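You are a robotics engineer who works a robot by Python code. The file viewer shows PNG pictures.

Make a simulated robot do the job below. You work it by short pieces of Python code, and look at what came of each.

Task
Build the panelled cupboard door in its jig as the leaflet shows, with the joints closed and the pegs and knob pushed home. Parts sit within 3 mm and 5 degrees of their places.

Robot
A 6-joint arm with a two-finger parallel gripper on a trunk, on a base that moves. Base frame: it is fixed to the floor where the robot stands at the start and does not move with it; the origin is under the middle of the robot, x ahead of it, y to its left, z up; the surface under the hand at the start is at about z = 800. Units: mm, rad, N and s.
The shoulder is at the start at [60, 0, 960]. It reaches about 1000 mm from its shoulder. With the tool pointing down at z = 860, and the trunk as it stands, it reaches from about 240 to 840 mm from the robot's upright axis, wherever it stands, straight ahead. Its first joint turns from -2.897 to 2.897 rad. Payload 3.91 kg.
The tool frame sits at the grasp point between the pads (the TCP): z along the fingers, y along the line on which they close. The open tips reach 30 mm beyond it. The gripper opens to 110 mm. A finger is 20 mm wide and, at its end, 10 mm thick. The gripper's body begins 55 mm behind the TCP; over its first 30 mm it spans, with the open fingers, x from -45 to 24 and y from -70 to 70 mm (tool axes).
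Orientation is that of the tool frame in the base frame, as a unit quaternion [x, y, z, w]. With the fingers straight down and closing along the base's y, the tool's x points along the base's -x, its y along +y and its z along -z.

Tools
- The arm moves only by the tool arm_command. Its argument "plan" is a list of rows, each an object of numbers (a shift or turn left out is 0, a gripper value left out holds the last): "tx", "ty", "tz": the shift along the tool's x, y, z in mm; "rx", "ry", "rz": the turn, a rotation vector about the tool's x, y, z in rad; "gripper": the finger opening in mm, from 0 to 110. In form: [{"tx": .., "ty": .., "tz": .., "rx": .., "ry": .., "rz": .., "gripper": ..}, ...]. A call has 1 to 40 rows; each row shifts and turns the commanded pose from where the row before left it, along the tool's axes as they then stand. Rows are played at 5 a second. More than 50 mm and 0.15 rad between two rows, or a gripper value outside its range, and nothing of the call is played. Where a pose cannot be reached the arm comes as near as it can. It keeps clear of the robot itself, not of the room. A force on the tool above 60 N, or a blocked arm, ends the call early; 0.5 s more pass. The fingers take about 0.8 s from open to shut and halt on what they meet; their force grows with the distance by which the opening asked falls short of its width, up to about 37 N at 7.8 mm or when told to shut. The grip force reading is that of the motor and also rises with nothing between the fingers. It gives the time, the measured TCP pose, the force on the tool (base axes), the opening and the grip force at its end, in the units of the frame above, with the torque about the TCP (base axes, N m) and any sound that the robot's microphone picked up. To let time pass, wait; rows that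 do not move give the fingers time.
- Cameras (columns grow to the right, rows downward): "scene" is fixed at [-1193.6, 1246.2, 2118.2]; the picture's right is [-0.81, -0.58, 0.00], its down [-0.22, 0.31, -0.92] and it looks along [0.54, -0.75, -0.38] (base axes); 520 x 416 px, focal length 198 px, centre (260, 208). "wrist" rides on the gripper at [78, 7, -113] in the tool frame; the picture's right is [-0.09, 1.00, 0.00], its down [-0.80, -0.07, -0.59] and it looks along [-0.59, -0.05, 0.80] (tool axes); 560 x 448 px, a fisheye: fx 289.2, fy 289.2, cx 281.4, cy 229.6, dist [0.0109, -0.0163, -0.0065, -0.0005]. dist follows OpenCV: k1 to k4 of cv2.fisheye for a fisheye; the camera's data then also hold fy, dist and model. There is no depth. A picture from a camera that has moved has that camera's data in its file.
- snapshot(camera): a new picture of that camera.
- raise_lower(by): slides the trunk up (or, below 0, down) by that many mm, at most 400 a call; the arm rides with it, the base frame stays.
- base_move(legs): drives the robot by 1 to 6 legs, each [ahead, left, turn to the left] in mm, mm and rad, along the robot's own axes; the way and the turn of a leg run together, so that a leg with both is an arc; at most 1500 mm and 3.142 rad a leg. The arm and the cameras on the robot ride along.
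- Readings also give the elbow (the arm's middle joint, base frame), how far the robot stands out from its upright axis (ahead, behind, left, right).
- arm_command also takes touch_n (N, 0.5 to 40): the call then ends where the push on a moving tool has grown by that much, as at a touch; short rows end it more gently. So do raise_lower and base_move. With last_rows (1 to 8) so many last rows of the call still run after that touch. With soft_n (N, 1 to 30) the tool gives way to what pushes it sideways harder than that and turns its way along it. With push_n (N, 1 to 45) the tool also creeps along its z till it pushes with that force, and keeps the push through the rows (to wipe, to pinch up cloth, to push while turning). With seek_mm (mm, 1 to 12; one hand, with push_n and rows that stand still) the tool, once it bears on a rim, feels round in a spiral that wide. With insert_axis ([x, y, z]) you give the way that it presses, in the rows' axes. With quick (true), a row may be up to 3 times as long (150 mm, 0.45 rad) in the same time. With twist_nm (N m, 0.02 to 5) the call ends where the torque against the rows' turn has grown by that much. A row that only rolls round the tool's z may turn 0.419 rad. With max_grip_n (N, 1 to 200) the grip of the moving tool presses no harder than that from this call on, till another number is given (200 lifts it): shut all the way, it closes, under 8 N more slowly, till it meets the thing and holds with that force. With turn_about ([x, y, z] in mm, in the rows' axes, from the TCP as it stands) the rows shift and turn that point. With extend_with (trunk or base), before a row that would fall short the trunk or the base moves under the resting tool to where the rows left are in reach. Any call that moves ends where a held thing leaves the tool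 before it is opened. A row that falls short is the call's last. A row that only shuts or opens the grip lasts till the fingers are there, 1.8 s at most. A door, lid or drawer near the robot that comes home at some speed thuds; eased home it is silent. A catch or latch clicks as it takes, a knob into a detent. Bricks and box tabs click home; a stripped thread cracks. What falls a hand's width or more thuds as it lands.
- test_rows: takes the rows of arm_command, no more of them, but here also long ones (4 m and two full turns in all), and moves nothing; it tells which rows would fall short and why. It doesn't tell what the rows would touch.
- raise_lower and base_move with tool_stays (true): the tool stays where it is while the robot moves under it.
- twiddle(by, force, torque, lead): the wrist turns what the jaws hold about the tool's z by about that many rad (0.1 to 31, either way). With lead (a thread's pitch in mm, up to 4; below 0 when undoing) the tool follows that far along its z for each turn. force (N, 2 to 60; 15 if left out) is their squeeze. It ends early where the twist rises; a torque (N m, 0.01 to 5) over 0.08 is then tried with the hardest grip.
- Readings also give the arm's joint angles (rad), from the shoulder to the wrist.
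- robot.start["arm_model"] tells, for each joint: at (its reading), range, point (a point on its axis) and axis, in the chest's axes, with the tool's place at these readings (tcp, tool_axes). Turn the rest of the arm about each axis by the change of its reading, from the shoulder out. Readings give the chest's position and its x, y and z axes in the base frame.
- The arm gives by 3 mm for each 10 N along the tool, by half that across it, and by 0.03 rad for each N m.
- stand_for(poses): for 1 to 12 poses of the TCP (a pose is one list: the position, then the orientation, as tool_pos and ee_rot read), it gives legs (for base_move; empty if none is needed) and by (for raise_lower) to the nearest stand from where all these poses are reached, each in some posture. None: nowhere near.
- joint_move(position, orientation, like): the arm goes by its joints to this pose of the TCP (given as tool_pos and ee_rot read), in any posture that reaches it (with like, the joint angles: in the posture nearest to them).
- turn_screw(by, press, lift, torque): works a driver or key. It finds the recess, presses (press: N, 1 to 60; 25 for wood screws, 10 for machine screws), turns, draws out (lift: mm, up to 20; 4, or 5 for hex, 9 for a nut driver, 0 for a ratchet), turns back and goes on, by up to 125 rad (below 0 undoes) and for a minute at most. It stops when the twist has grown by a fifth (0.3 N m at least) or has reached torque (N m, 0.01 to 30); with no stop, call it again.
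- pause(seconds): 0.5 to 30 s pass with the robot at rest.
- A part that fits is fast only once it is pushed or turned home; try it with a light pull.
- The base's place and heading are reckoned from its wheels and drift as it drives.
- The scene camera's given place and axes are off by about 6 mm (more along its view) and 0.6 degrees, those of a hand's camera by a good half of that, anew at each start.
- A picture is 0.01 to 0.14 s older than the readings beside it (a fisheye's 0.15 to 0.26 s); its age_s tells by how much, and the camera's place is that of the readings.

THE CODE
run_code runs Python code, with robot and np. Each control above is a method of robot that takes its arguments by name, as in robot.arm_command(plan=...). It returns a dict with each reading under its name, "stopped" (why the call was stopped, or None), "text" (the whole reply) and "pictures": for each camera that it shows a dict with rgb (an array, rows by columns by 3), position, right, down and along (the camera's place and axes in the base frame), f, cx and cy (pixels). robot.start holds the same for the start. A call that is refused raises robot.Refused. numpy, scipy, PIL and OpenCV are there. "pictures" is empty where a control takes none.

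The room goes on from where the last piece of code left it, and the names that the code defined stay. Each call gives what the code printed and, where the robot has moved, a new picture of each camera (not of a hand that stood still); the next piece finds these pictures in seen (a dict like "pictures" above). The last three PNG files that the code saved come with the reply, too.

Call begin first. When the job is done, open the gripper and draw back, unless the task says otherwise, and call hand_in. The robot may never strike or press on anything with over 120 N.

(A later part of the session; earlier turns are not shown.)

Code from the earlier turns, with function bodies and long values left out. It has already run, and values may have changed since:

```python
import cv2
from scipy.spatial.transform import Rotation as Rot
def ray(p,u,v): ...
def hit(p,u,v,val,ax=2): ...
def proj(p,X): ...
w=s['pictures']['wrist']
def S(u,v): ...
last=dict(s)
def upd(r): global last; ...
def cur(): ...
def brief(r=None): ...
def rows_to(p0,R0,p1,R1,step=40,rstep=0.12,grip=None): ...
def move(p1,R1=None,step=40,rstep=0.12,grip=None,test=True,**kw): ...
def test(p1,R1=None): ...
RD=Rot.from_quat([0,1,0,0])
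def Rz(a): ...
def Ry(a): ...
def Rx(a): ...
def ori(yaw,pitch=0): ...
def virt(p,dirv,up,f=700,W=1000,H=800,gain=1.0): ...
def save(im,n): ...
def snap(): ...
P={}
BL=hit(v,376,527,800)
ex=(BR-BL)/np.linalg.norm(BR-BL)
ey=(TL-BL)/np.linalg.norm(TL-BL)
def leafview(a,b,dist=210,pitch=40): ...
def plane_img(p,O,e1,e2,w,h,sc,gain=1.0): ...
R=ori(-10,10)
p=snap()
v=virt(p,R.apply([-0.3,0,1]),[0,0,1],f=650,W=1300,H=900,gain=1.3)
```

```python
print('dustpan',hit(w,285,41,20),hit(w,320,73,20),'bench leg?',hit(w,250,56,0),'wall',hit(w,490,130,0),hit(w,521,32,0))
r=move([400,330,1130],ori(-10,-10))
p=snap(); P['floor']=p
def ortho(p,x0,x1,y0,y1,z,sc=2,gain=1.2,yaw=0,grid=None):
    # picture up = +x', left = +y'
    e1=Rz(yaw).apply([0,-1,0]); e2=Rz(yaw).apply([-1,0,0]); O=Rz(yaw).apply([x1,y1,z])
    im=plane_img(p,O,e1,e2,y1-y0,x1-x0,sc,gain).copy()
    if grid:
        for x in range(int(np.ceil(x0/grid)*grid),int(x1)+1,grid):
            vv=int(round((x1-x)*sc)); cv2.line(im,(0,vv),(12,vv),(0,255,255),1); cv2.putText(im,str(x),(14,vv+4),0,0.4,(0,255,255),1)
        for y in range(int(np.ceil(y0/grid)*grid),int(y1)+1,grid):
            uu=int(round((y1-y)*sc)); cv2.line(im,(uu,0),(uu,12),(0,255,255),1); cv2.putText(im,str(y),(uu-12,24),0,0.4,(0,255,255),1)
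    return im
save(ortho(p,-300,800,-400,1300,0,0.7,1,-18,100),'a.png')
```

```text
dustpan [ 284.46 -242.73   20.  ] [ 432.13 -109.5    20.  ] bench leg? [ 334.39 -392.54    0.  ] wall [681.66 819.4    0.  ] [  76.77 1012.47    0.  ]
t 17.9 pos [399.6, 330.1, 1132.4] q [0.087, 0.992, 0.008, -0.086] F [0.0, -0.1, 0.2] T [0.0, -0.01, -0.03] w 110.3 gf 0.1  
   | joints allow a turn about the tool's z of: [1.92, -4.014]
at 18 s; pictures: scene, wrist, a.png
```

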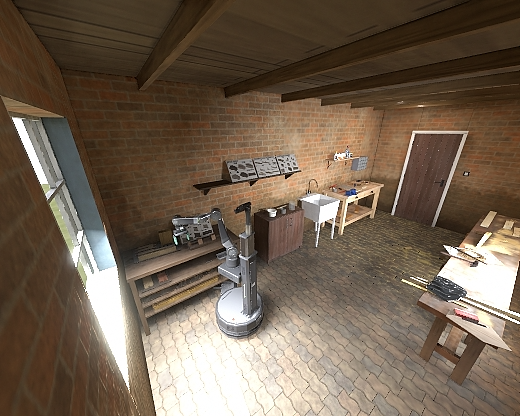

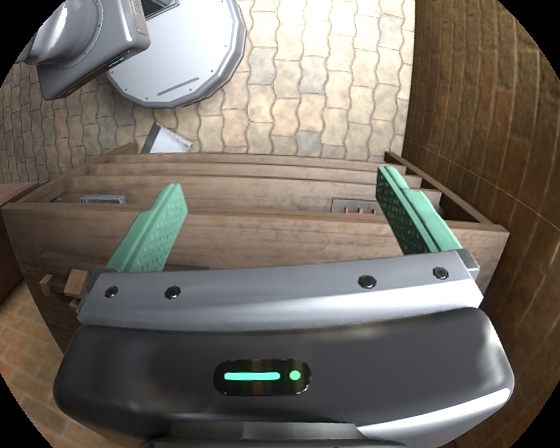

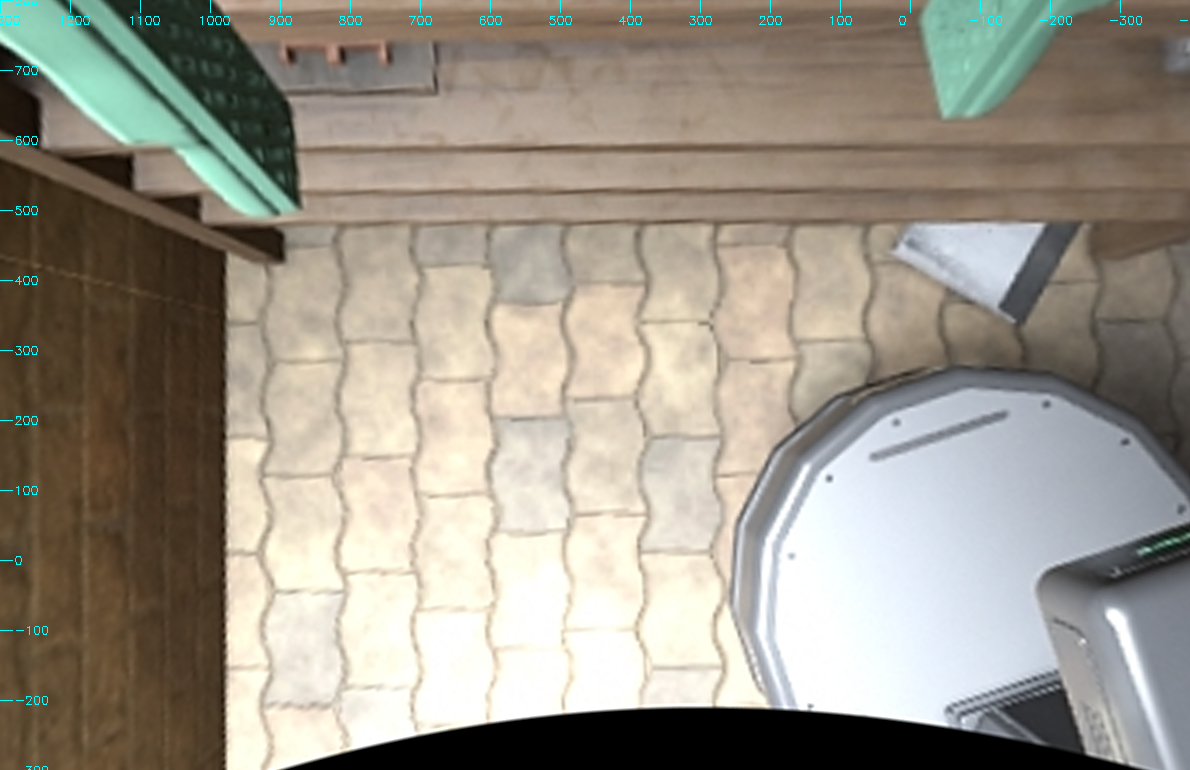

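```python
r=move([430,100,1150],ori(0,0))
r=upd(robot.base_move(legs=[[0,0,np.radians(-18)],[0,480,0],[115,0,0]])); brief(); print(r['text'])
```

```text
t 19.6 pos [431.2, 97.0, 1148.6] q [-0.002, 1.0, 0.004, -0.005] F [1.4, 0.6, 0.2] T [-0.02, 0.02, 0.0] w 110.3 gf 0.0  
   | joints allow a turn about the tool's z of: [2.443, -3.316]
t 24.5 pos [693.0, 387.0, 1150.2] q [0.151, 0.988, 0.002, -0.003] F [-0.1, -0.7, -0.9] T [-0.05, -0.05, 0.02] w 110.3 gf 0.0  
time_s: 24.5
tool_pos: [693.0, 387.0, 1150.2]
ee_rot: [0.151, 0.988, 0.002, -0.003]
ft_force: [-0.1, -0.7, -0.9]
wrist_torque: [-0.05, -0.05, 0.02]
width: 110.3
finger_force: 0.0
joint angles: [-0.426, 0.154, 0.0, 1.382, 0.005, 1.607, 0.426]
elbow: [326.5, 406.6, 1392.2]
trunk travel left (down, up): [-375.0, 165.0]
robot x, y, heading: [253.1, 420.7, -0.306]
stands out: [480.0, 280.0, 280.0, 280.0]
chest position: [253.5, 421.6, 960.2]
chest axes: [[0.9541, -0.2994, -0.0006], [0.2994, 0.9541, -0.0003], [0.0006, 0.0001, 1.0]]
at 25 s; pictures: scene, wrist
```

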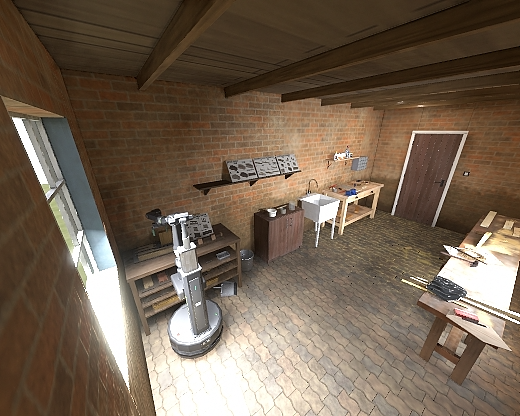

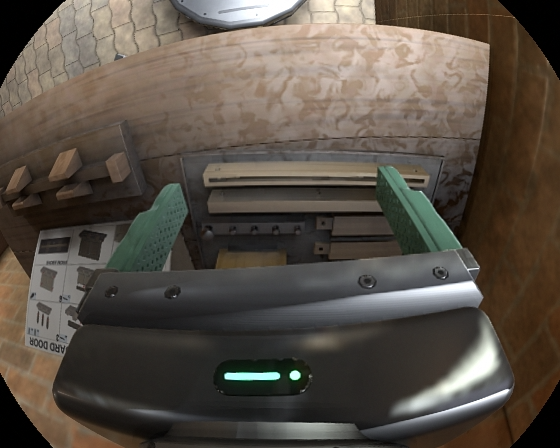

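```python
RB=Rz(-18); RBi=RB.inv()
def cur():
    return RBi.apply(np.array(last['tool_pos'],float)), RBi*Rot.from_quat(last['ee_rot'])
def force(): return RBi.apply(last['ft_force'])
def torque(): return RBi.apply(last['wrist_torque'])
def tob(p):
    q=dict(p)
    for k in ['position','right','down','along']: q[k]=RBi.apply(np.array(p[k],float))
    return q
def snap(name=None):
    r=robot.snapshot(camera='wrist'); p=tob(r['pictures']['wrist']); p['tcp'],p['R']=cur(); p['width']=last['width']; p['base']=last.get('robot x, y, heading')
    if name: P[name]=p
    return p
def ypr(R):
    return (R*RD.inv()).as_euler('ZYX',degrees=True)*np.array([1,-1,1])
def brief(r=None):
    r=r or last; p,R=cur()
    print('t',r['time_s'],'pos',p,'ypr',ypr(R),'F',force(),'T',torque(),'w',r['width'],'gf',r['finger_force'],('STOP '+str(r['stopped'])) if r['stopped'] else '')
    for l in r['text'].split('\n'):
        if not any(l.startswith(k) for k in ['time_s','tool_pos','ee_rot','ft_force','wrist_torque','width','finger_force','joint angles','elbow','trunk travel','robot x','stands out','chest ','joints allow']): print('   |',l)
CMD=list(cur())
def resync(): CMD[0],CMD[1]=cur()
def move(p1,R1=None,step=40,rstep=0.12,grip=None,quiet=False,hold=0,**kw):
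    p0,R0=CMD; p1=np.array(p1,float); R1=R1 or R0
    rows=rows_to(p0,R0,p1,R1,step,rstep,grip)+[dict(tx=0.0)]*hold
    for i in range(0,len(rows),40):
        r=upd(robot.arm_command(plan=rows[i:i+40],**kw))
        if r['stopped']: break
    if r['stopped'] or 'out of reach' in r['text']: resync()
    else: CMD[0],CMD[1]=p1,R1
    if not quiet or r['stopped'] or 'out of reach' in r['text']: brief(r)
    return r
def test(p1,R1=None):
    p0,R0=CMD; p1=np.array(p1,float); R1=R1 or R0
    r=robot.test_rows(plan=rows_to(p0,R0,p1,R1,50,0.15)[:40]); print(r['text']); return r
brief()
r=move([680,630,1000],ori(0,-5)); snap('t1')
r=move([720,760,1000],ori(0,0)); snap('t2')
r=move([840,740,980],ori(0,0)); snap('t3')
save(ortho(P['t1'],580,860,380,880,850,2.5,1.2,0,20),'a.png')
save(ortho(P['t2'],600,960,560,900,825,3,1.5,0,20),'b.png')
save(ortho(P['t3'],740,980,580,880,825,4,1.5,0,20),'c.png')
```

```text
t 24.5 pos [ 539.49  582.21 1150.2 ] ypr [ 0.62 -0.37  0.17] F [ 0.12 -0.7  -0.9 ] T [-0.03 -0.06  0.02] w 110.3 gf 0.0 
t 26.2 pos [683.39 628.96 999.3 ] ypr [ 0.04 -5.11  0.01] F [-0.1  -0.35  0.6 ] T [ 0.   -0.01  0.01] w 110.3 gf 0.0 
t 27.5 pos [ 722.74  759.93 1000.4 ] ypr [-0.06  0.11  0.02] F [0.23 0.92 0.8 ] T [ 0.03  0.01 -0.01] w 110.3 gf 0.0 
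t 28.7 pos [842.6  739.89 979.2 ] ypr [0.17 0.21 0.15] F [ 0.63 -0.32 -0.2 ] T [ 0.01 -0.03  0.  ] w 110.3 gf 0.1
at 29 s; pictures: scene, wrist, a.png, b.png, c.png
```

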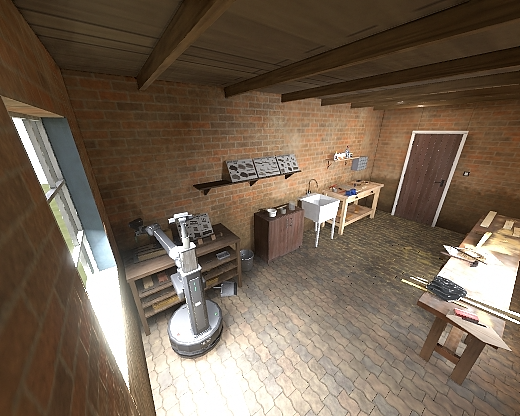

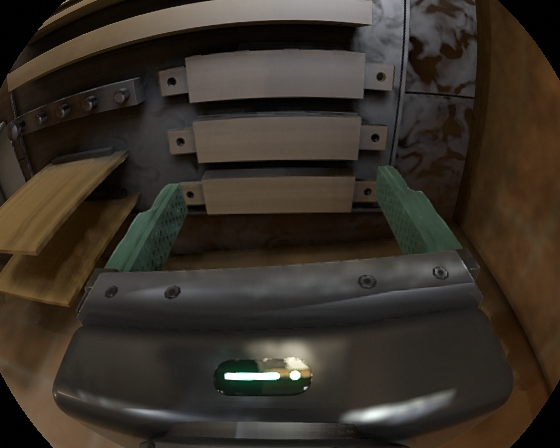

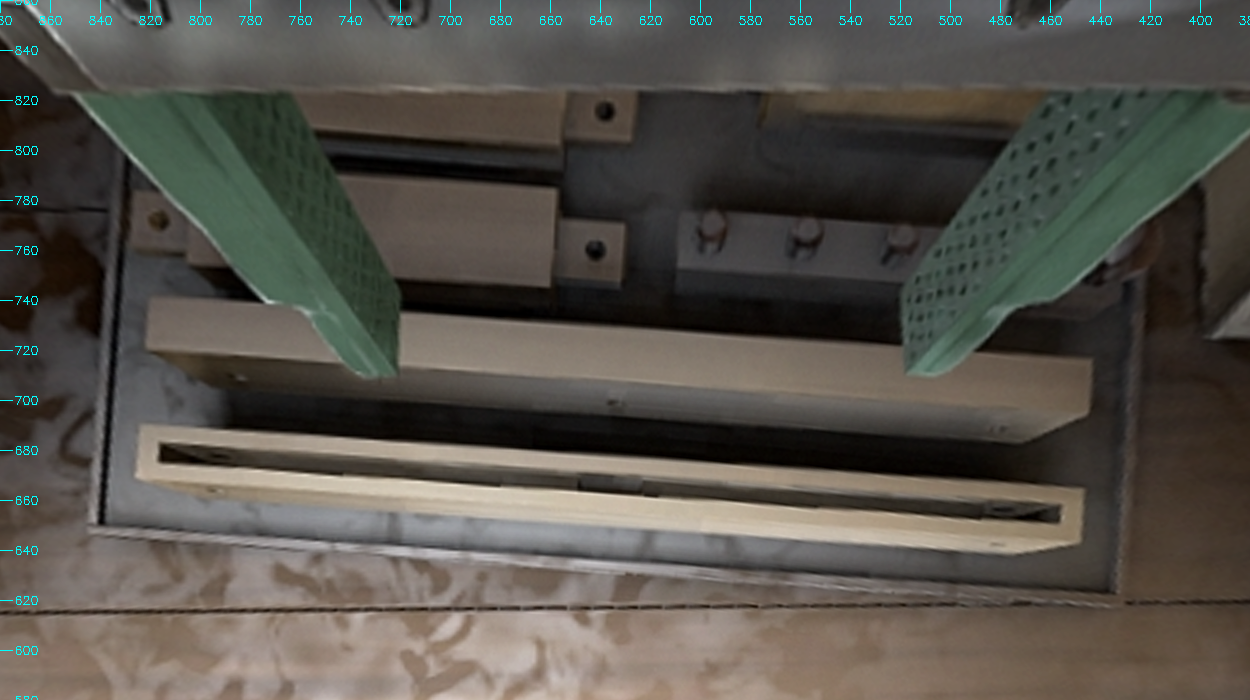

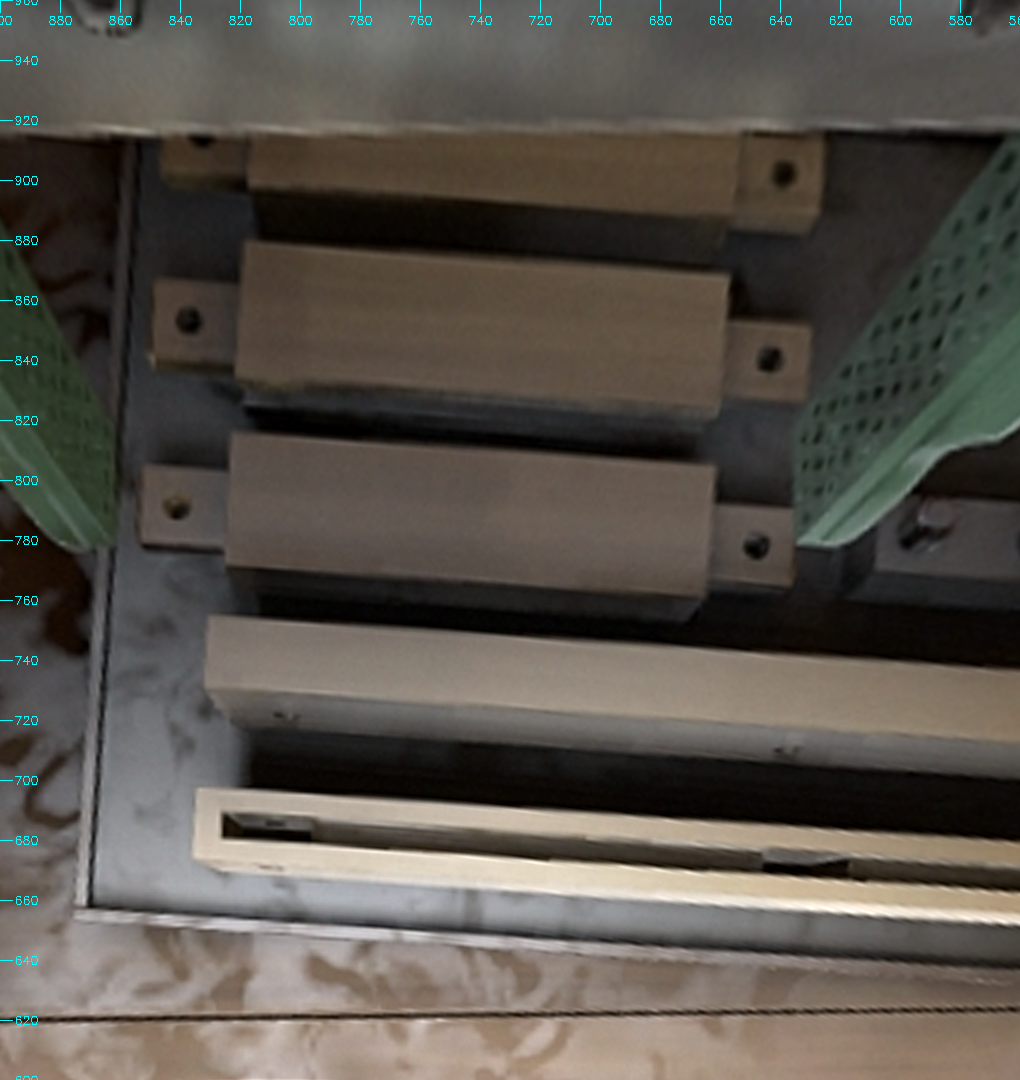

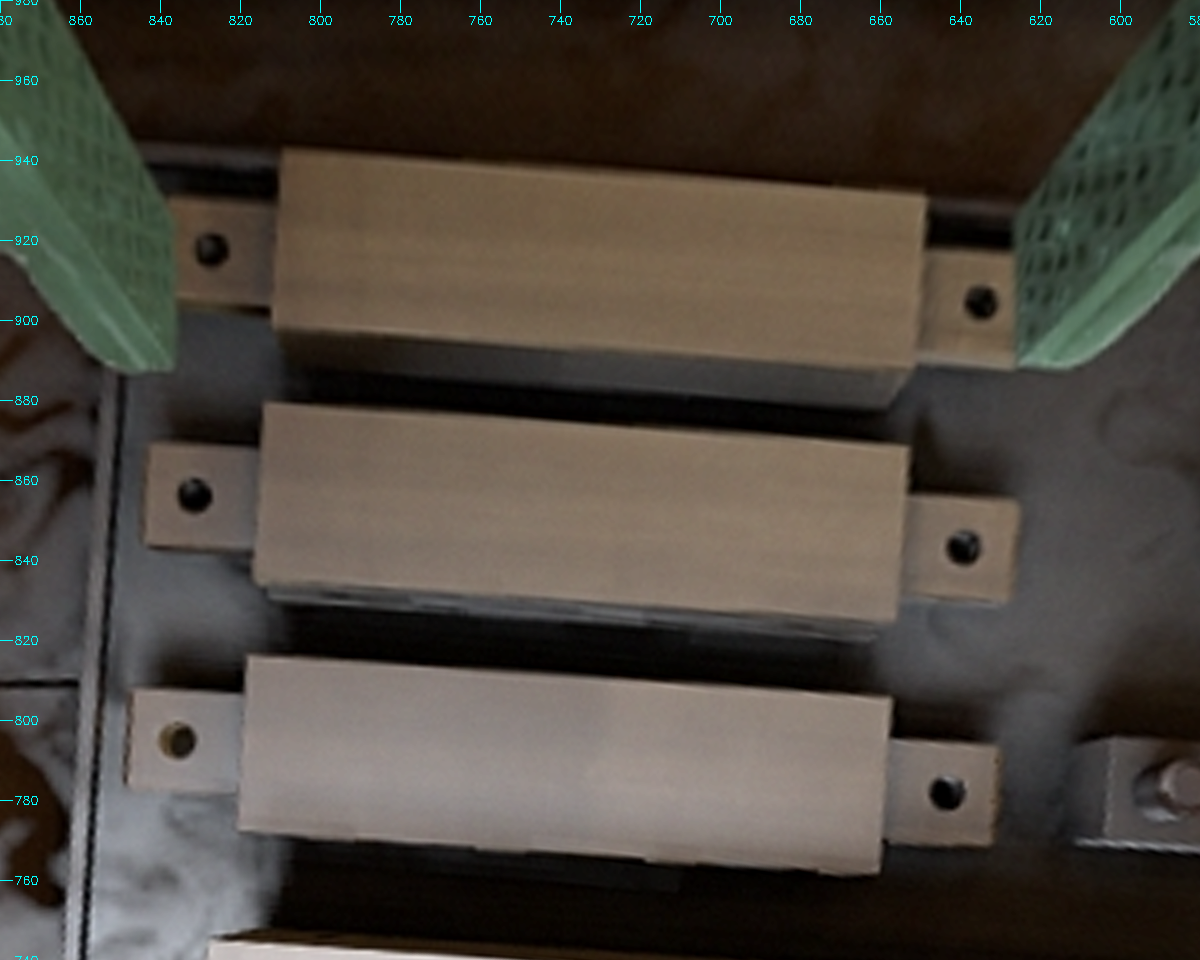

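```python
views={'c1':([800,720,980],(45,0)),'c2':([830,700,980],(90,10)),'c3':([850,740,1000],(120,0)),'c4':([780,740,980],(0,20)),'c5':([800,770,980],(-45,5)),'c6':([830,770,980],(-85,0))}
for k,(pp,o) in views.items():
    r=move(pp,ori(*o)); snap(k)
save(np.vstack([np.hstack([P[k]['rgb'][:280] for k in ks]) for ks in (['c1','c2'],['c3','c4'],['c5','c6'])]),'a.png')
```

```text
t 30.4 pos [801.74 719.04 979.  ] ypr [45.18 -0.03 -0.11] F [-0.73 -0.03 -0.2 ] T [ 0.02  0.02 -0.04] w 110.3 gf 0.2 
t 32.4 pos [832.44 700.94 978.7 ] ypr [90.04 10.19 -0.03] F [ 0.76  0.25 -0.3 ] T [ 0.01  0.   -0.01] w 110.3 gf 0.1 
t 33.8 pos [851.83 739.   999.8 ] ypr [120.18   0.05  -0.25] F [0.57 0.19 0.3 ] T [ 0.03 -0.    0.01] w 110.3 gf 0.0 
t 37.8 pos [781.28 739.   980.1 ] ypr [-0.23 20.3  -0.01] F [-0.13 -0.88  0.8 ] T [ 0.03 -0.    0.04] w 110.3 gf 0.0 
t 39.7 pos [801.12 770.79 980.2 ] ypr [-45.14   5.15  -0.06] F [ 0.63  0.31 -0.3 ] T [-0.02 -0.03  0.  ] w 110.3 gf 0.0 
t 41.4 pos [832.38 768.43 978.9 ] ypr [-85.07  -0.     0.  ] F [ 0.13 -0.06  0.  ] T [ 0.    0.   -0.02] w 110.3 gf 0.0
at 41 s; pictures: scene, wrist, a.png
```

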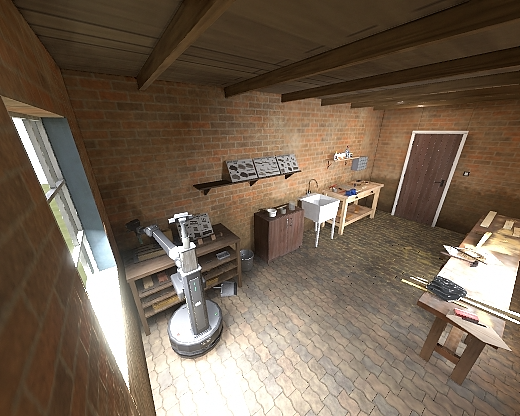

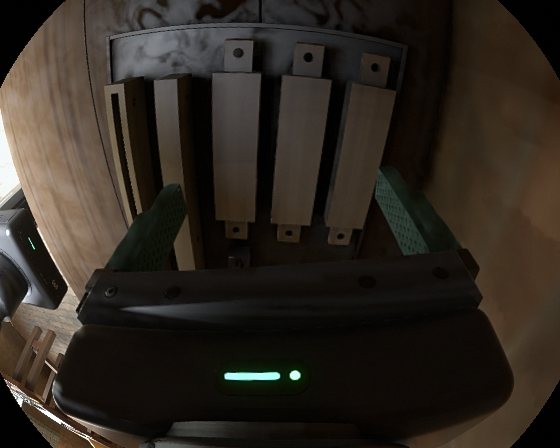

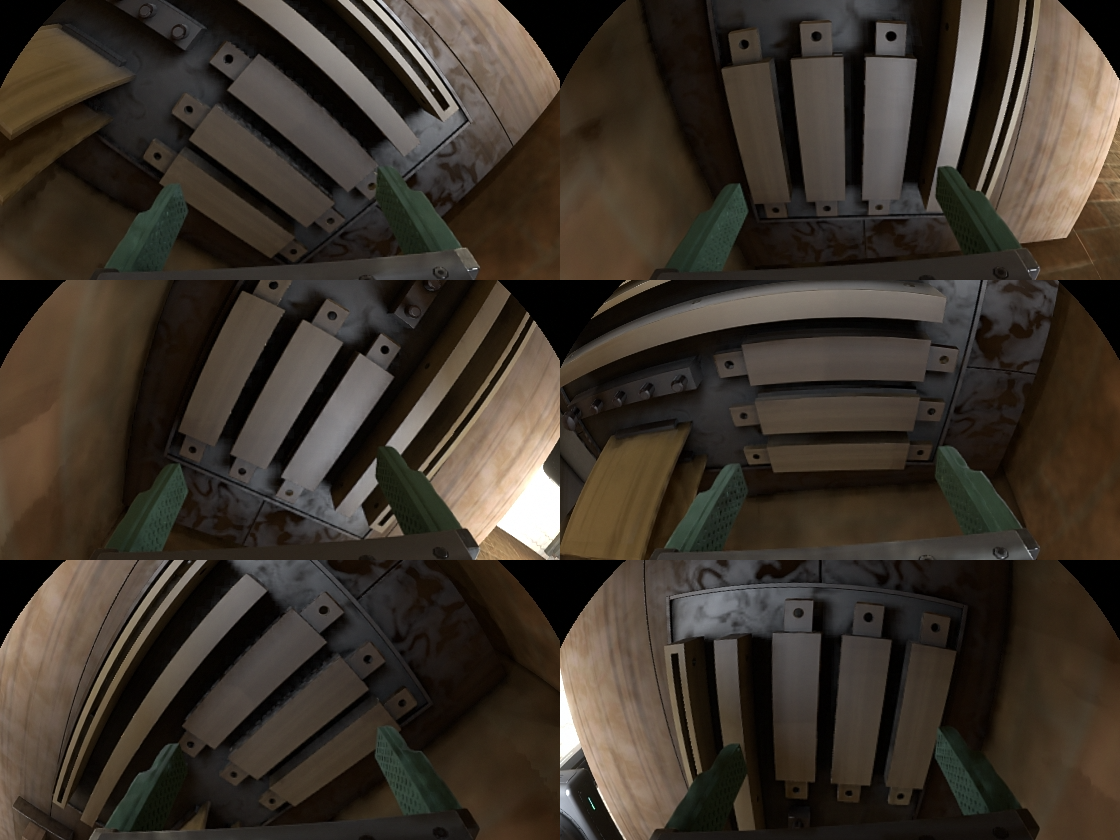

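```python
from scipy.optimize import least_squares
from scipy import ndimage as ndi
H0=np.array([[782,643,820],[795,836,820],[843,639,820],[856,831,820],[905,635,820],[917,827,820]],float)
def findhole(p,X,half=11,sc=5):
    im=plane_img(p,X+np.array([half,half,0]),np.array([0,-1.,0]),np.array([-1.,0,0]),2*half,2*half,sc).astype(float)
    g=im.mean(2)
    yy,xx=np.mgrid[-40:41,-40:41]/sc; rr=np.hypot(xx,yy)
    k=(rr<3.8)*-1.0/(rr<3.8).sum()+((rr>4.6)&(rr<7))/((rr>4.6)&(rr<7)).sum()
    c=cv2.filter2D(g,-1,k,borderType=cv2.BORDER_REPLICATE)
    c[:15]=0;c[-15:]=0;c[:,:15]=0;c[:,-15:]=0
    j,i=np.unravel_index(c.argmax(),c.shape)
    m=(c>0.8*c.max()); lab,_=ndi.label(m); m=lab==lab[j,i]; j,i=ndi.center_of_mass((c-0.8*c.max())*m)
    Y=X+np.array([half-j/sc,half-i/sc,0])
    im=np.clip(im*2,0,255).astype(np.uint8).copy(); cv2.circle(im,(int(i),int(j)),20,(255,0,0),1)
    return proj(p,Y),c.max()/g.mean(),im
obs=[];tiles=[]
keys=['t2','t3','c1','c2','c3','c4','c5','c6']
for k in keys:
    row=[]
    for j,X in enumerate(H0):
        uv,q,im=findhole(P[k],X); row.append(im); obs.append((k,j,uv,q))
    tiles.append(np.hstack(row))
save(np.vstack(tiles),'a.png')
print([(k,j,round(q,2)) for k,j,uv,q in obs])
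```

```text
[('t2', 0, np.float64(0.74)), ('t2', 1, np.float64(0.58)), ('t2', 2, np.float64(0.77)), ('t2', 3, np.float64(0.71)), ('t2', 4, np.float64(0.71)), ('t2', 5, np.float64(0.6)), ('t3', 0, np.float64(0.97)), ('t3', 1, np.float64(0.79)), ('t3', 2, np.float64(0.87)), ('t3', 3, np.float64(0.93)), ('t3', 4, np.float64(0.93)), ('t3', 5, np.float64(0.82)), ('c1', 0, np.float64(1.03)), ('c1', 1, np.float64(0.57)), ('c1', 2, np.float64(0.85)), ('c1', 3, np.float64(0.79)), ('c1', 4, np.float64(0.95)), ('c1', 5, np.float64(1.1)), ('c2', 0, np.float64(1.12)), ('c2', 1, np.float64(0.7)), ('c2', 2, np.float64(0.98)), ('c2', 3, np.float64(0.88)), ('c2', 4, np.float64(0.97)), ('c2', 5, np.float64(0.93)), ('c3', 0, np.float64(1.14)), ('c3', 1, np.float64(0.54)), ('c3', 2, np.float64(0.77)), ('c3', 3, np.float64(0.85)), ('c3', 4, np.float64(1.1)), ('c3', 5, np.float64(0.96)), ('c4', 0, np.float64(0.81)), ('c4', 1, np.float64(0.64)), ('c4', 2, np.float64(0.85)), ('c4', 3, np.float64(0.85)), ('c4', 4, np.float64(1.1)), ('c4', 5, np.float64(0.92)), ('c5', 0, np.float64(0.78)), ('c5', 1, np.float64(1.16)), ('c5', 2, np.float64(0.84)), ('c5', 3, np.float64(1.01)), ('c5', 4, np.float64(0.91)), ('c5', 5, np.float64(0.98)), ('c6', 0, np.float64(1.03)), ('c6', 1, np.float64(0.64)), ('c6', 2, np.float64(1.08)), ('c6', 3, np.float64(0.94)), ('c6', 4, np.float64(1.02)), ('c6', 5, np.float64(0.99))]
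at 41 s; pictures: a.png
```

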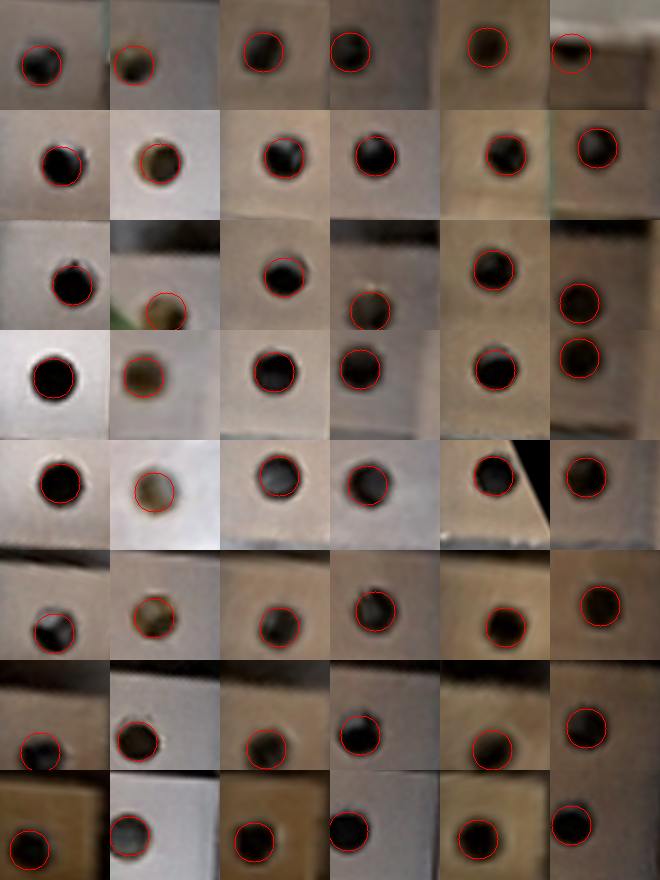

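```python
def corr(p,c):
    M=np.stack([p['right'],p['down'],p['along']],1); U,_,Vt=np.linalg.svd(M); M=U@Vt
    M2=M@Rot.from_rotvec(c[3:6]).as_matrix(); q=dict(p)
    q['position']=p['position']+M@c[:3]; q['right'],q['down'],q['along']=M2.T
    if len(c)>6: q['f']=p['f']*(1+c[6]); q['fy']=p['fy']*(1+c[6])
    return q
ob=[o for o in obs if not (o[0]=='t2' and o[1]==5) and not (o[0]=='c1' and o[1]==1)]
def res(x):
    c=x[:6]; H=x[6:].reshape(-1,3); Q={k:corr(P[k],c) for k in keys}
    return np.concatenate([proj(Q[k],H[j])-uv for k,j,uv,q in ob])
x0=np.r_[np.zeros(6),H0.ravel()]
f=least_squares(res,x0,x_scale=np.r_[1,1,1,.003,.003,.003,np.ones(18)])
print(f.x[:3],np.degrees(f.x[3:6])); print(f.x[6:].reshape(-1,3)); rr=res(f.x).reshape(-1,2); print(rr.std())
for k in keys: print(k,rr[[o[0]==k for o in ob]].mean(0),rr[[o[0]==k for o in ob]].std(0))
cov=np.linalg.inv(f.jac.T@f.jac)*rr.var(); print(np.sqrt(np.diag(cov))[:3],np.degrees(np.sqrt(np.diag(cov))[3:6]),np.sqrt(np.diag(cov))[6:9])
for k in keys:
    p=P[k]; print(k,p['R'].inv().apply(p['position']-p['tcp']),np.round(p['R'].inv().apply(p['along'])*1000,1),np.round(p['R'].inv().apply(p['right'])*1000,1))
```

```text
[ 5.03 -2.08 -1.06] [-0.43 -1.09  1.74]
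[[776.03 644.37 813.88]
 [797.18 843.68 816.92]
 [839.35 638.08 815.37]
 [859.23 836.66 817.58]
 [901.91 632.23 817.34]
 [921.86 829.89 818.12]]
1.491575075703169
t2 [-0.16 -1.81] [0.19 0.58]
t3 [-0.01 -2.24] [0.71 0.22]
c1 [-1.29  1.6 ] [2.58 1.58]
c2 [ 0.4  -0.95] [0.45 0.49]
c3 [-0.88  1.21] [0.83 0.28]
c4 [-0.3   0.31] [0.64 1.32]
c5 [1.9  1.13] [0.71 0.6 ]
c6 [0.09 0.68] [1.1  0.27]
[2.71 3.09 2.74] [0.45 0.48 0.46] [1.12 1.34 2.75]
t2 [  79.68    6.38 -112.26] [-593.7  -51.8  803. ] [-84.9 996.4   1.5]
t3 [  79.39    7.71 -112.87] [-592.3  -54.3  803.9] [-89.  996.    1.9]
c1 [  77.83    7.68 -114.68] [-590.5  -50.2  805.4] [-87.1 996.2  -1.8]
c2 [  78.96    7.86 -113.66] [-594.1  -54.4  802.5] [-88.7 996.1   1.8]
c3 [  77.      6.74 -112.  ] [-592.8  -50.6  803.8] [-89.5 996.   -3.4]
c4 [  78.55    8.54 -111.69] [-590.8  -52.1  805.2] [-87.2 996.2   0.4]
c5 [  79.06    6.5  -111.86] [-593.4  -54.7  803.1] [-89.9 996.    1.3]
c6 [  80.51    5.84 -113.7 ] [-592.1  -51.4  804.2] [-85.9 996.4   0.4]
at 41 s; pictures: none, as the robot has not moved
```

```python
r=robot.snapshot(camera='wrist'); print(r['text']); print({k:v for k,v in r.items() if k not in('pictures','text')})
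r=move([800,720,980],ori(45,0))
for i in range(4):
    p=snap('x%d'%i); 
    uv=[findhole(p,X)[0] for X in H0[[0,2,4,3]]]
    print(p['position'],p['along']*1000,p['age_s'],np.ravel(uv))
    upd(robot.pause(seconds=0.5)); brief()
print(np.ravel([o[2] for j in [0,2,4,3] for o in obs if o[0]=='c1' and o[1]==j]),P['c1']['position'],P['c1']['along']*1000)
```

```text
taken
{'stopped': None, 'taken': ''}
t 45.6 pos [801.75 719.68 978.8 ] ypr [44.71  0.09 -0.14] F [ 0.34 -1.05  0.4 ] T [0.   0.   0.03] w 110.3 gf 0.0 
[ 739.58  670.56 1091.8 ] [ 459.25  380.33 -802.8 ] 0.215 [228.57  59.   188.16 108.82 155.72 154.38 327.   222.11]
t 46.1 pos [802.22 719.52 978.7 ] ypr [44.82 -0.03 -0.11] F [-0.16 -0.47 -0.1 ] T [0.   0.   0.01] w 110.3 gf 0.0 
   | mean force: [0.08, -0.32, 0.05]
[ 740.12  670.53 1091.9 ] [ 458.24  380.21 -803.4 ] 0.228 [229.53  59.19 188.33 108.65 155.33 153.76 325.74 223.33]
t 46.6 pos [802.19 719.61 978.7 ] ypr [44.82 -0.05 -0.22] F [-0.32  0.    0.1 ] T [0.   0.02 0.  ] w 110.3 gf 0.2 
   | mean force: [0.14, -0.03, -0.07]
[ 740.02  670.5  1091.9 ] [ 458.52  379.99 -803.3 ] 0.207 [229.59  58.69 188.11 108.22 155.24 153.49 326.09 223.04]
t 47.1 pos [802.19 719.61 978.8 ] ypr [44.82 -0.05 -0.22] F [ 0.26  0.5  -0.6 ] T [ 0.02 -0.03  0.02] w 110.3 gf 0.2 
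   | mean force: [-0.06, 0.27, -0.21]
[ 740.02  670.5  1091.9 ] [ 458.52  379.99 -803.3 ] 0.219 [229.58  58.7  188.12 108.22 155.28 153.49 326.09 223.04]
t 47.6 pos [802.19 719.61 978.8 ] ypr [44.82 -0.05 -0.22] F [ 0.63  0.31 -0.3 ] T [0.   0.02 0.01] w 110.3 gf 0.0 
   | mean force: [0.0, -0.24, -0.18]
[228.29  58.5  188.48 109.04 157.   155.66 330.04 220.51] [ 741.31  669.44 1093.7 ] [ 452.68  382.09 -805.6 ]
at 48 s; pictures: scene, wrist
```

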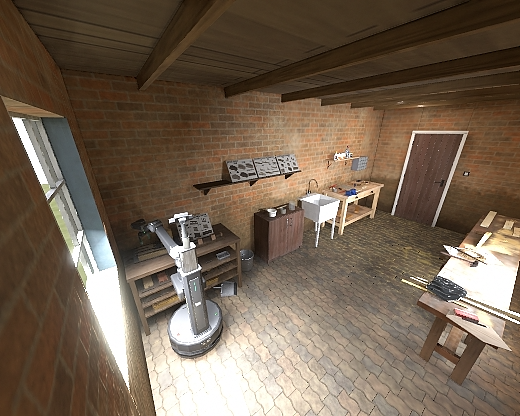

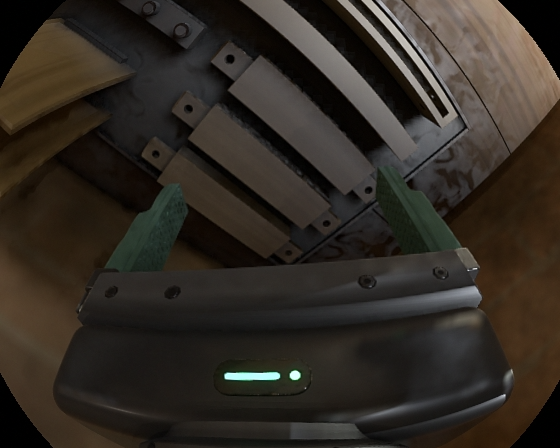

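```python
def look(name=None,t=1.0):
    upd(robot.pause(seconds=t)); return snap(name)
look('d0',0.5)
views={'d1':([830,700,980],(90,10)),'d2':([850,740,1000],(120,0)),'d3':([830,740,920],(75,-10)),'d4':([780,740,980],(0,20)),'d5':([850,740,910],(0,0)),'d6':([820,720,1060],(0,-5)),'d7':([800,770,980],(-45,5)),'d8':([830,770,980],(-85,0)),'d9':([840,770,910],(-85,0))}
for k,(pp,o) in views.items():
    r=move(pp,ori(*o),quiet=True); p=look(k); print(k,p['tcp']-pp,ypr(p['R']),p['R'].inv().apply(p['position']-p['tcp']))
keys=['d%d'%i for i in range(10)]
H0=np.array([[780,643,818],[795,838,818],[842,639,818],[857,833,818],[904,635,818],[919,828,818]],float)
obs=[];tiles=[]
for k in keys:
    row=[]
    for j,X in enumerate(H0):
        uv,q,im=findhole(P[k],X,13); row.append(im); obs.append((k,j,uv,q))
    tiles.append(np.vstack(row))
save(np.hstack(tiles),'a.png')
```

```text
d1 [ 1.32 -0.79 -0.5 ] [89.94  9.94  0.02] [  78.1     6.9  -112.67]
d2 [ 2.28  0.2  -0.6 ] [119.86   0.06  -0.25] [  78.08    8.15 -113.81]
d3 [ 1.66  0.23 -0.5 ] [74.84 -9.91  0.01] [  78.45    7.52 -113.08]
d4 [ 2.36  0.51 -1.2 ] [-0.22 19.97 -0.07] [  79.57    6.07 -113.5 ]
d5 [ 2.4  -0.82 -0.5 ] [-0.19  0.36 -0.06] [  80.23    7.19 -112.01]
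d6 [ 0.76  0.39 -3.2 ] [-0.32 -5.11 -0.01] [  78.22    7.35 -114.09]
d7 [ 3.87  0.73 -0.9 ] [-45.16   4.97   0.23] [  78.47    4.77 -113.71]
d8 [ 1.79 -1.03 -1.4 ] [-85.07  -0.09   0.07] [  80.03    6.24 -113.47]
d9 [ 1.91 -0.79 -0.7 ] [-85.07  -0.09   0.07] [  79.52    7.59 -113.47]
at 72 s; pictures: scene, wrist, a.png
```

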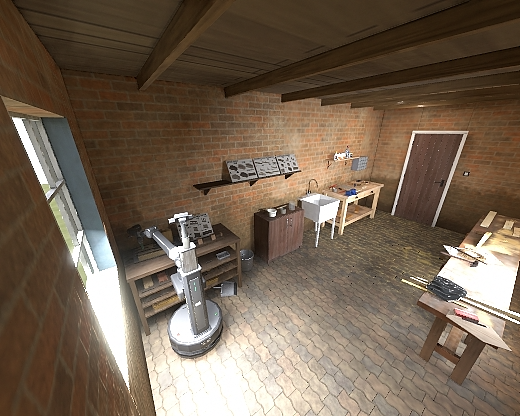

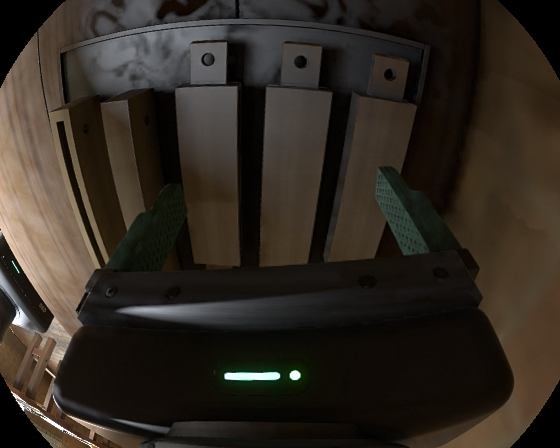

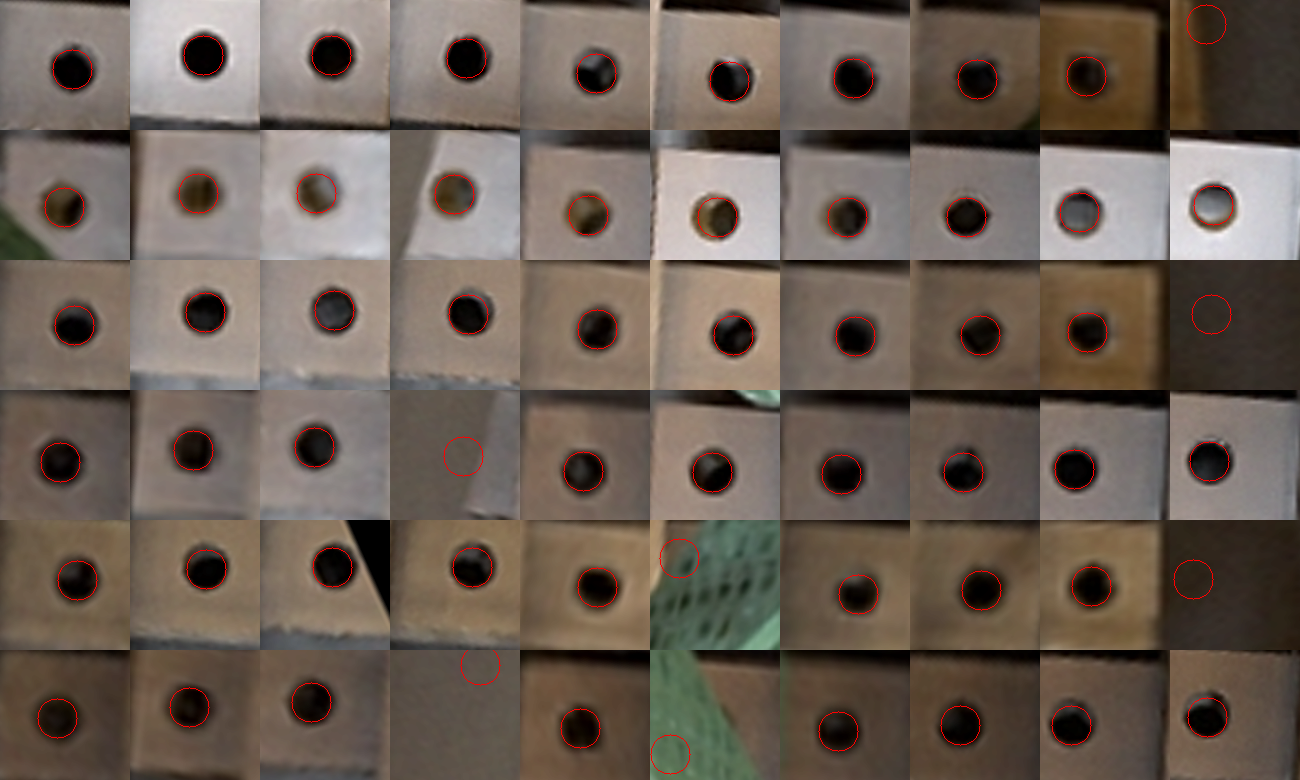

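```python
bad={('d3',3),('d3',5),('d5',4),('d5',5),('d9',0),('d9',2),('d9',4)}
ob=[o for o in obs if (o[0],o[1]) not in bad]
x0=np.r_[np.zeros(6),H0.ravel()]
f=least_squares(res,x0,x_scale=np.r_[1,1,1,.003,.003,.003,np.ones(18)])
print(f.x[:3],np.degrees(f.x[3:6])); print(f.x[6:].reshape(-1,3)); rr=res(f.x).reshape(-1,2); print(rr.std())
for k in keys: print(k,rr[[o[0]==k for o in ob]].mean(0),rr[[o[0]==k for o in ob]].std(0))
cov=np.linalg.inv(f.jac.T@f.jac)*rr.var(); print(np.sqrt(np.diag(cov))[:3],np.degrees(np.sqrt(np.diag(cov))[3:6]),np.sqrt(np.diag(cov))[6:9])
CAL=f.x[:6].copy()
```

```text
[2.85 2.17 2.11] [ 0.03 -0.53  1.11]
[[778.12 645.3  820.06]
 [795.92 840.4  819.06]
 [840.18 639.61 820.14]
 [858.15 834.87 819.41]
 [902.35 634.11 820.19]
 [920.32 829.16 819.93]]
0.5486247397876564
d0 [-0.6   0.04] [0.18 0.14]
d1 [-0.03  0.21] [0.35 0.23]
d2 [-0.66 -0.4 ] [0.13 0.38]
d3 [ 0.82 -0.51] [0.12 0.15]
d4 [-0.17 -0.08] [0.14 0.21]
d5 [0.5  0.36] [0.17 0.15]
d6 [0.42 0.03] [0.14 0.18]
d7 [ 0.54 -0.68] [0.2  0.28]
d8 [0.24 0.93] [0.28 0.22]
d9 [-1.2  0.1] [0.17 0.08]
[0.59 0.56 1.03] [0.09 0.15 0.19] [0.5  0.49 0.8 ]
at 72 s; pictures: none, as the robot has not moved
```

```python
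move([800,740,1000],ori(-40,0),quiet=True)
move([520,720,1000],ori(0,0),quiet=True)
def grip(wd,n=0,**kw):
    r=upd(robot.arm_command(plan=[dict(gripper=wd)]+[dict(tx=0.0)]*n,**kw)); brief(r); return r
for wd in [110,44,10]:
    grip(wd); look('g%d'%wd); print(last['width'])
def crop(p,u0,u1,v0,v1,sc=6,gain=1.0,ticks=10):
    im=cv2.resize(p['rgb'][v0:v1,u0:u1],None,fx=sc,fy=sc,interpolation=cv2.INTER_CUBIC); im=np.clip(im*gain,0,255).astype(np.uint8).copy()
    for u in range(-(-u0//ticks)*ticks,u1,ticks):
        x=int((u-u0+0.5)*sc); cv2.line(im,(x,0),(x,8),(0,255,255),1); cv2.putText(im,str(u),(x-12,20),0,0.4,(0,255,255),1)
    for v in range(-(-v0//ticks)*ticks,v1,ticks):
        y=int((v-v0+0.5)*sc); cv2.line(im,(0,y),(8,y),(0,255,255),1); cv2.putText(im,str(v),(10,y+4),0,0.4,(0,255,255),1)
    return im
def mark(im,uv,u0,v0,sc,col=(255,0,0)):
    for q in np.reshape(uv,(-1,2)):
        cv2.circle(im,(int(round((q[0]-u0+0.5)*sc)),int(round((q[1]-v0+0.5)*sc))),3,col,1)
# nominal camera in tool frame
ks=[k for k in P if 'R' in P[k] and k[0] in 'dg']
MN=Rot.from_matrix([ (P[k]['R'].inv().as_matrix()@np.stack([P[k]['right'],P[k]['down'],P[k]['along']],1)) for k in ks]).mean()
print(MN.as_matrix().T*1000, np.mean([P[k]['R'].inv().apply(P[k]['position']-P[k]['tcp']) for k in ks],0))
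TN=np.array([78.4,7.1,-113.1])
def toolcam(p,c=None):
    q=dict(p); q['position']=TN; q['right'],q['down'],q['along']=MN.as_matrix().T
    return corr(q,CAL if c is None else c)
ims=[]
for wd in [110,44,10]:
    p=P['g%d'%wd]; im=crop(p,140,440,155,275,4)
    pts=np.array([[x,sy*p['width']/2,z] for x in(-10,10) for sy in(-1,1) for z in (30,0)])
    mark(im,proj(toolcam(p),pts),140,155,4); mark(im,proj(toolcam(p,np.zeros(6)),pts),140,155,4,(0,0,255)); ims.append(im)
for i in range(3): save(ims[i],'abc'[i]+'.png')
```

```text
t 75.8 pos [521.15 718.93 999.6 ] ypr [-0.06 -0.05  0.34] F [-0.15  0.79  0.2 ] T [-0.   -0.03  0.02] w 110.3 gf 0.0 
   | mean force: [0.32, 0.04, -0.19]
110.3
t 77.8 pos [ 521.19  721.05 1000.2 ] ypr [-0.19 -0.04  0.23] F [ 0.12 -0.38 -0.3 ] T [-0.04 -0.01  0.  ] w 43.6 gf 0.0 
   | mean force: [-0.07, 0.0, -0.03]
43.6
t 79.8 pos [ 521.    720.99 1000.7 ] ypr [-0.3  -0.04  0.23] F [-0.09  0.92  0.2 ] T [-0.01 -0.03 -0.02] w 9.0 gf 0.1 
   | mean force: [-0.17, -0.13, 0.15]
9.0
[[ -88.34  996.09    0.09]
 [-800.97  -70.98 -594.48]
 [-592.15  -52.59  804.11]] [  78.99    7.1  -112.76]
at 81 s; pictures: scene, wrist, a.png, b.png, c.png
```

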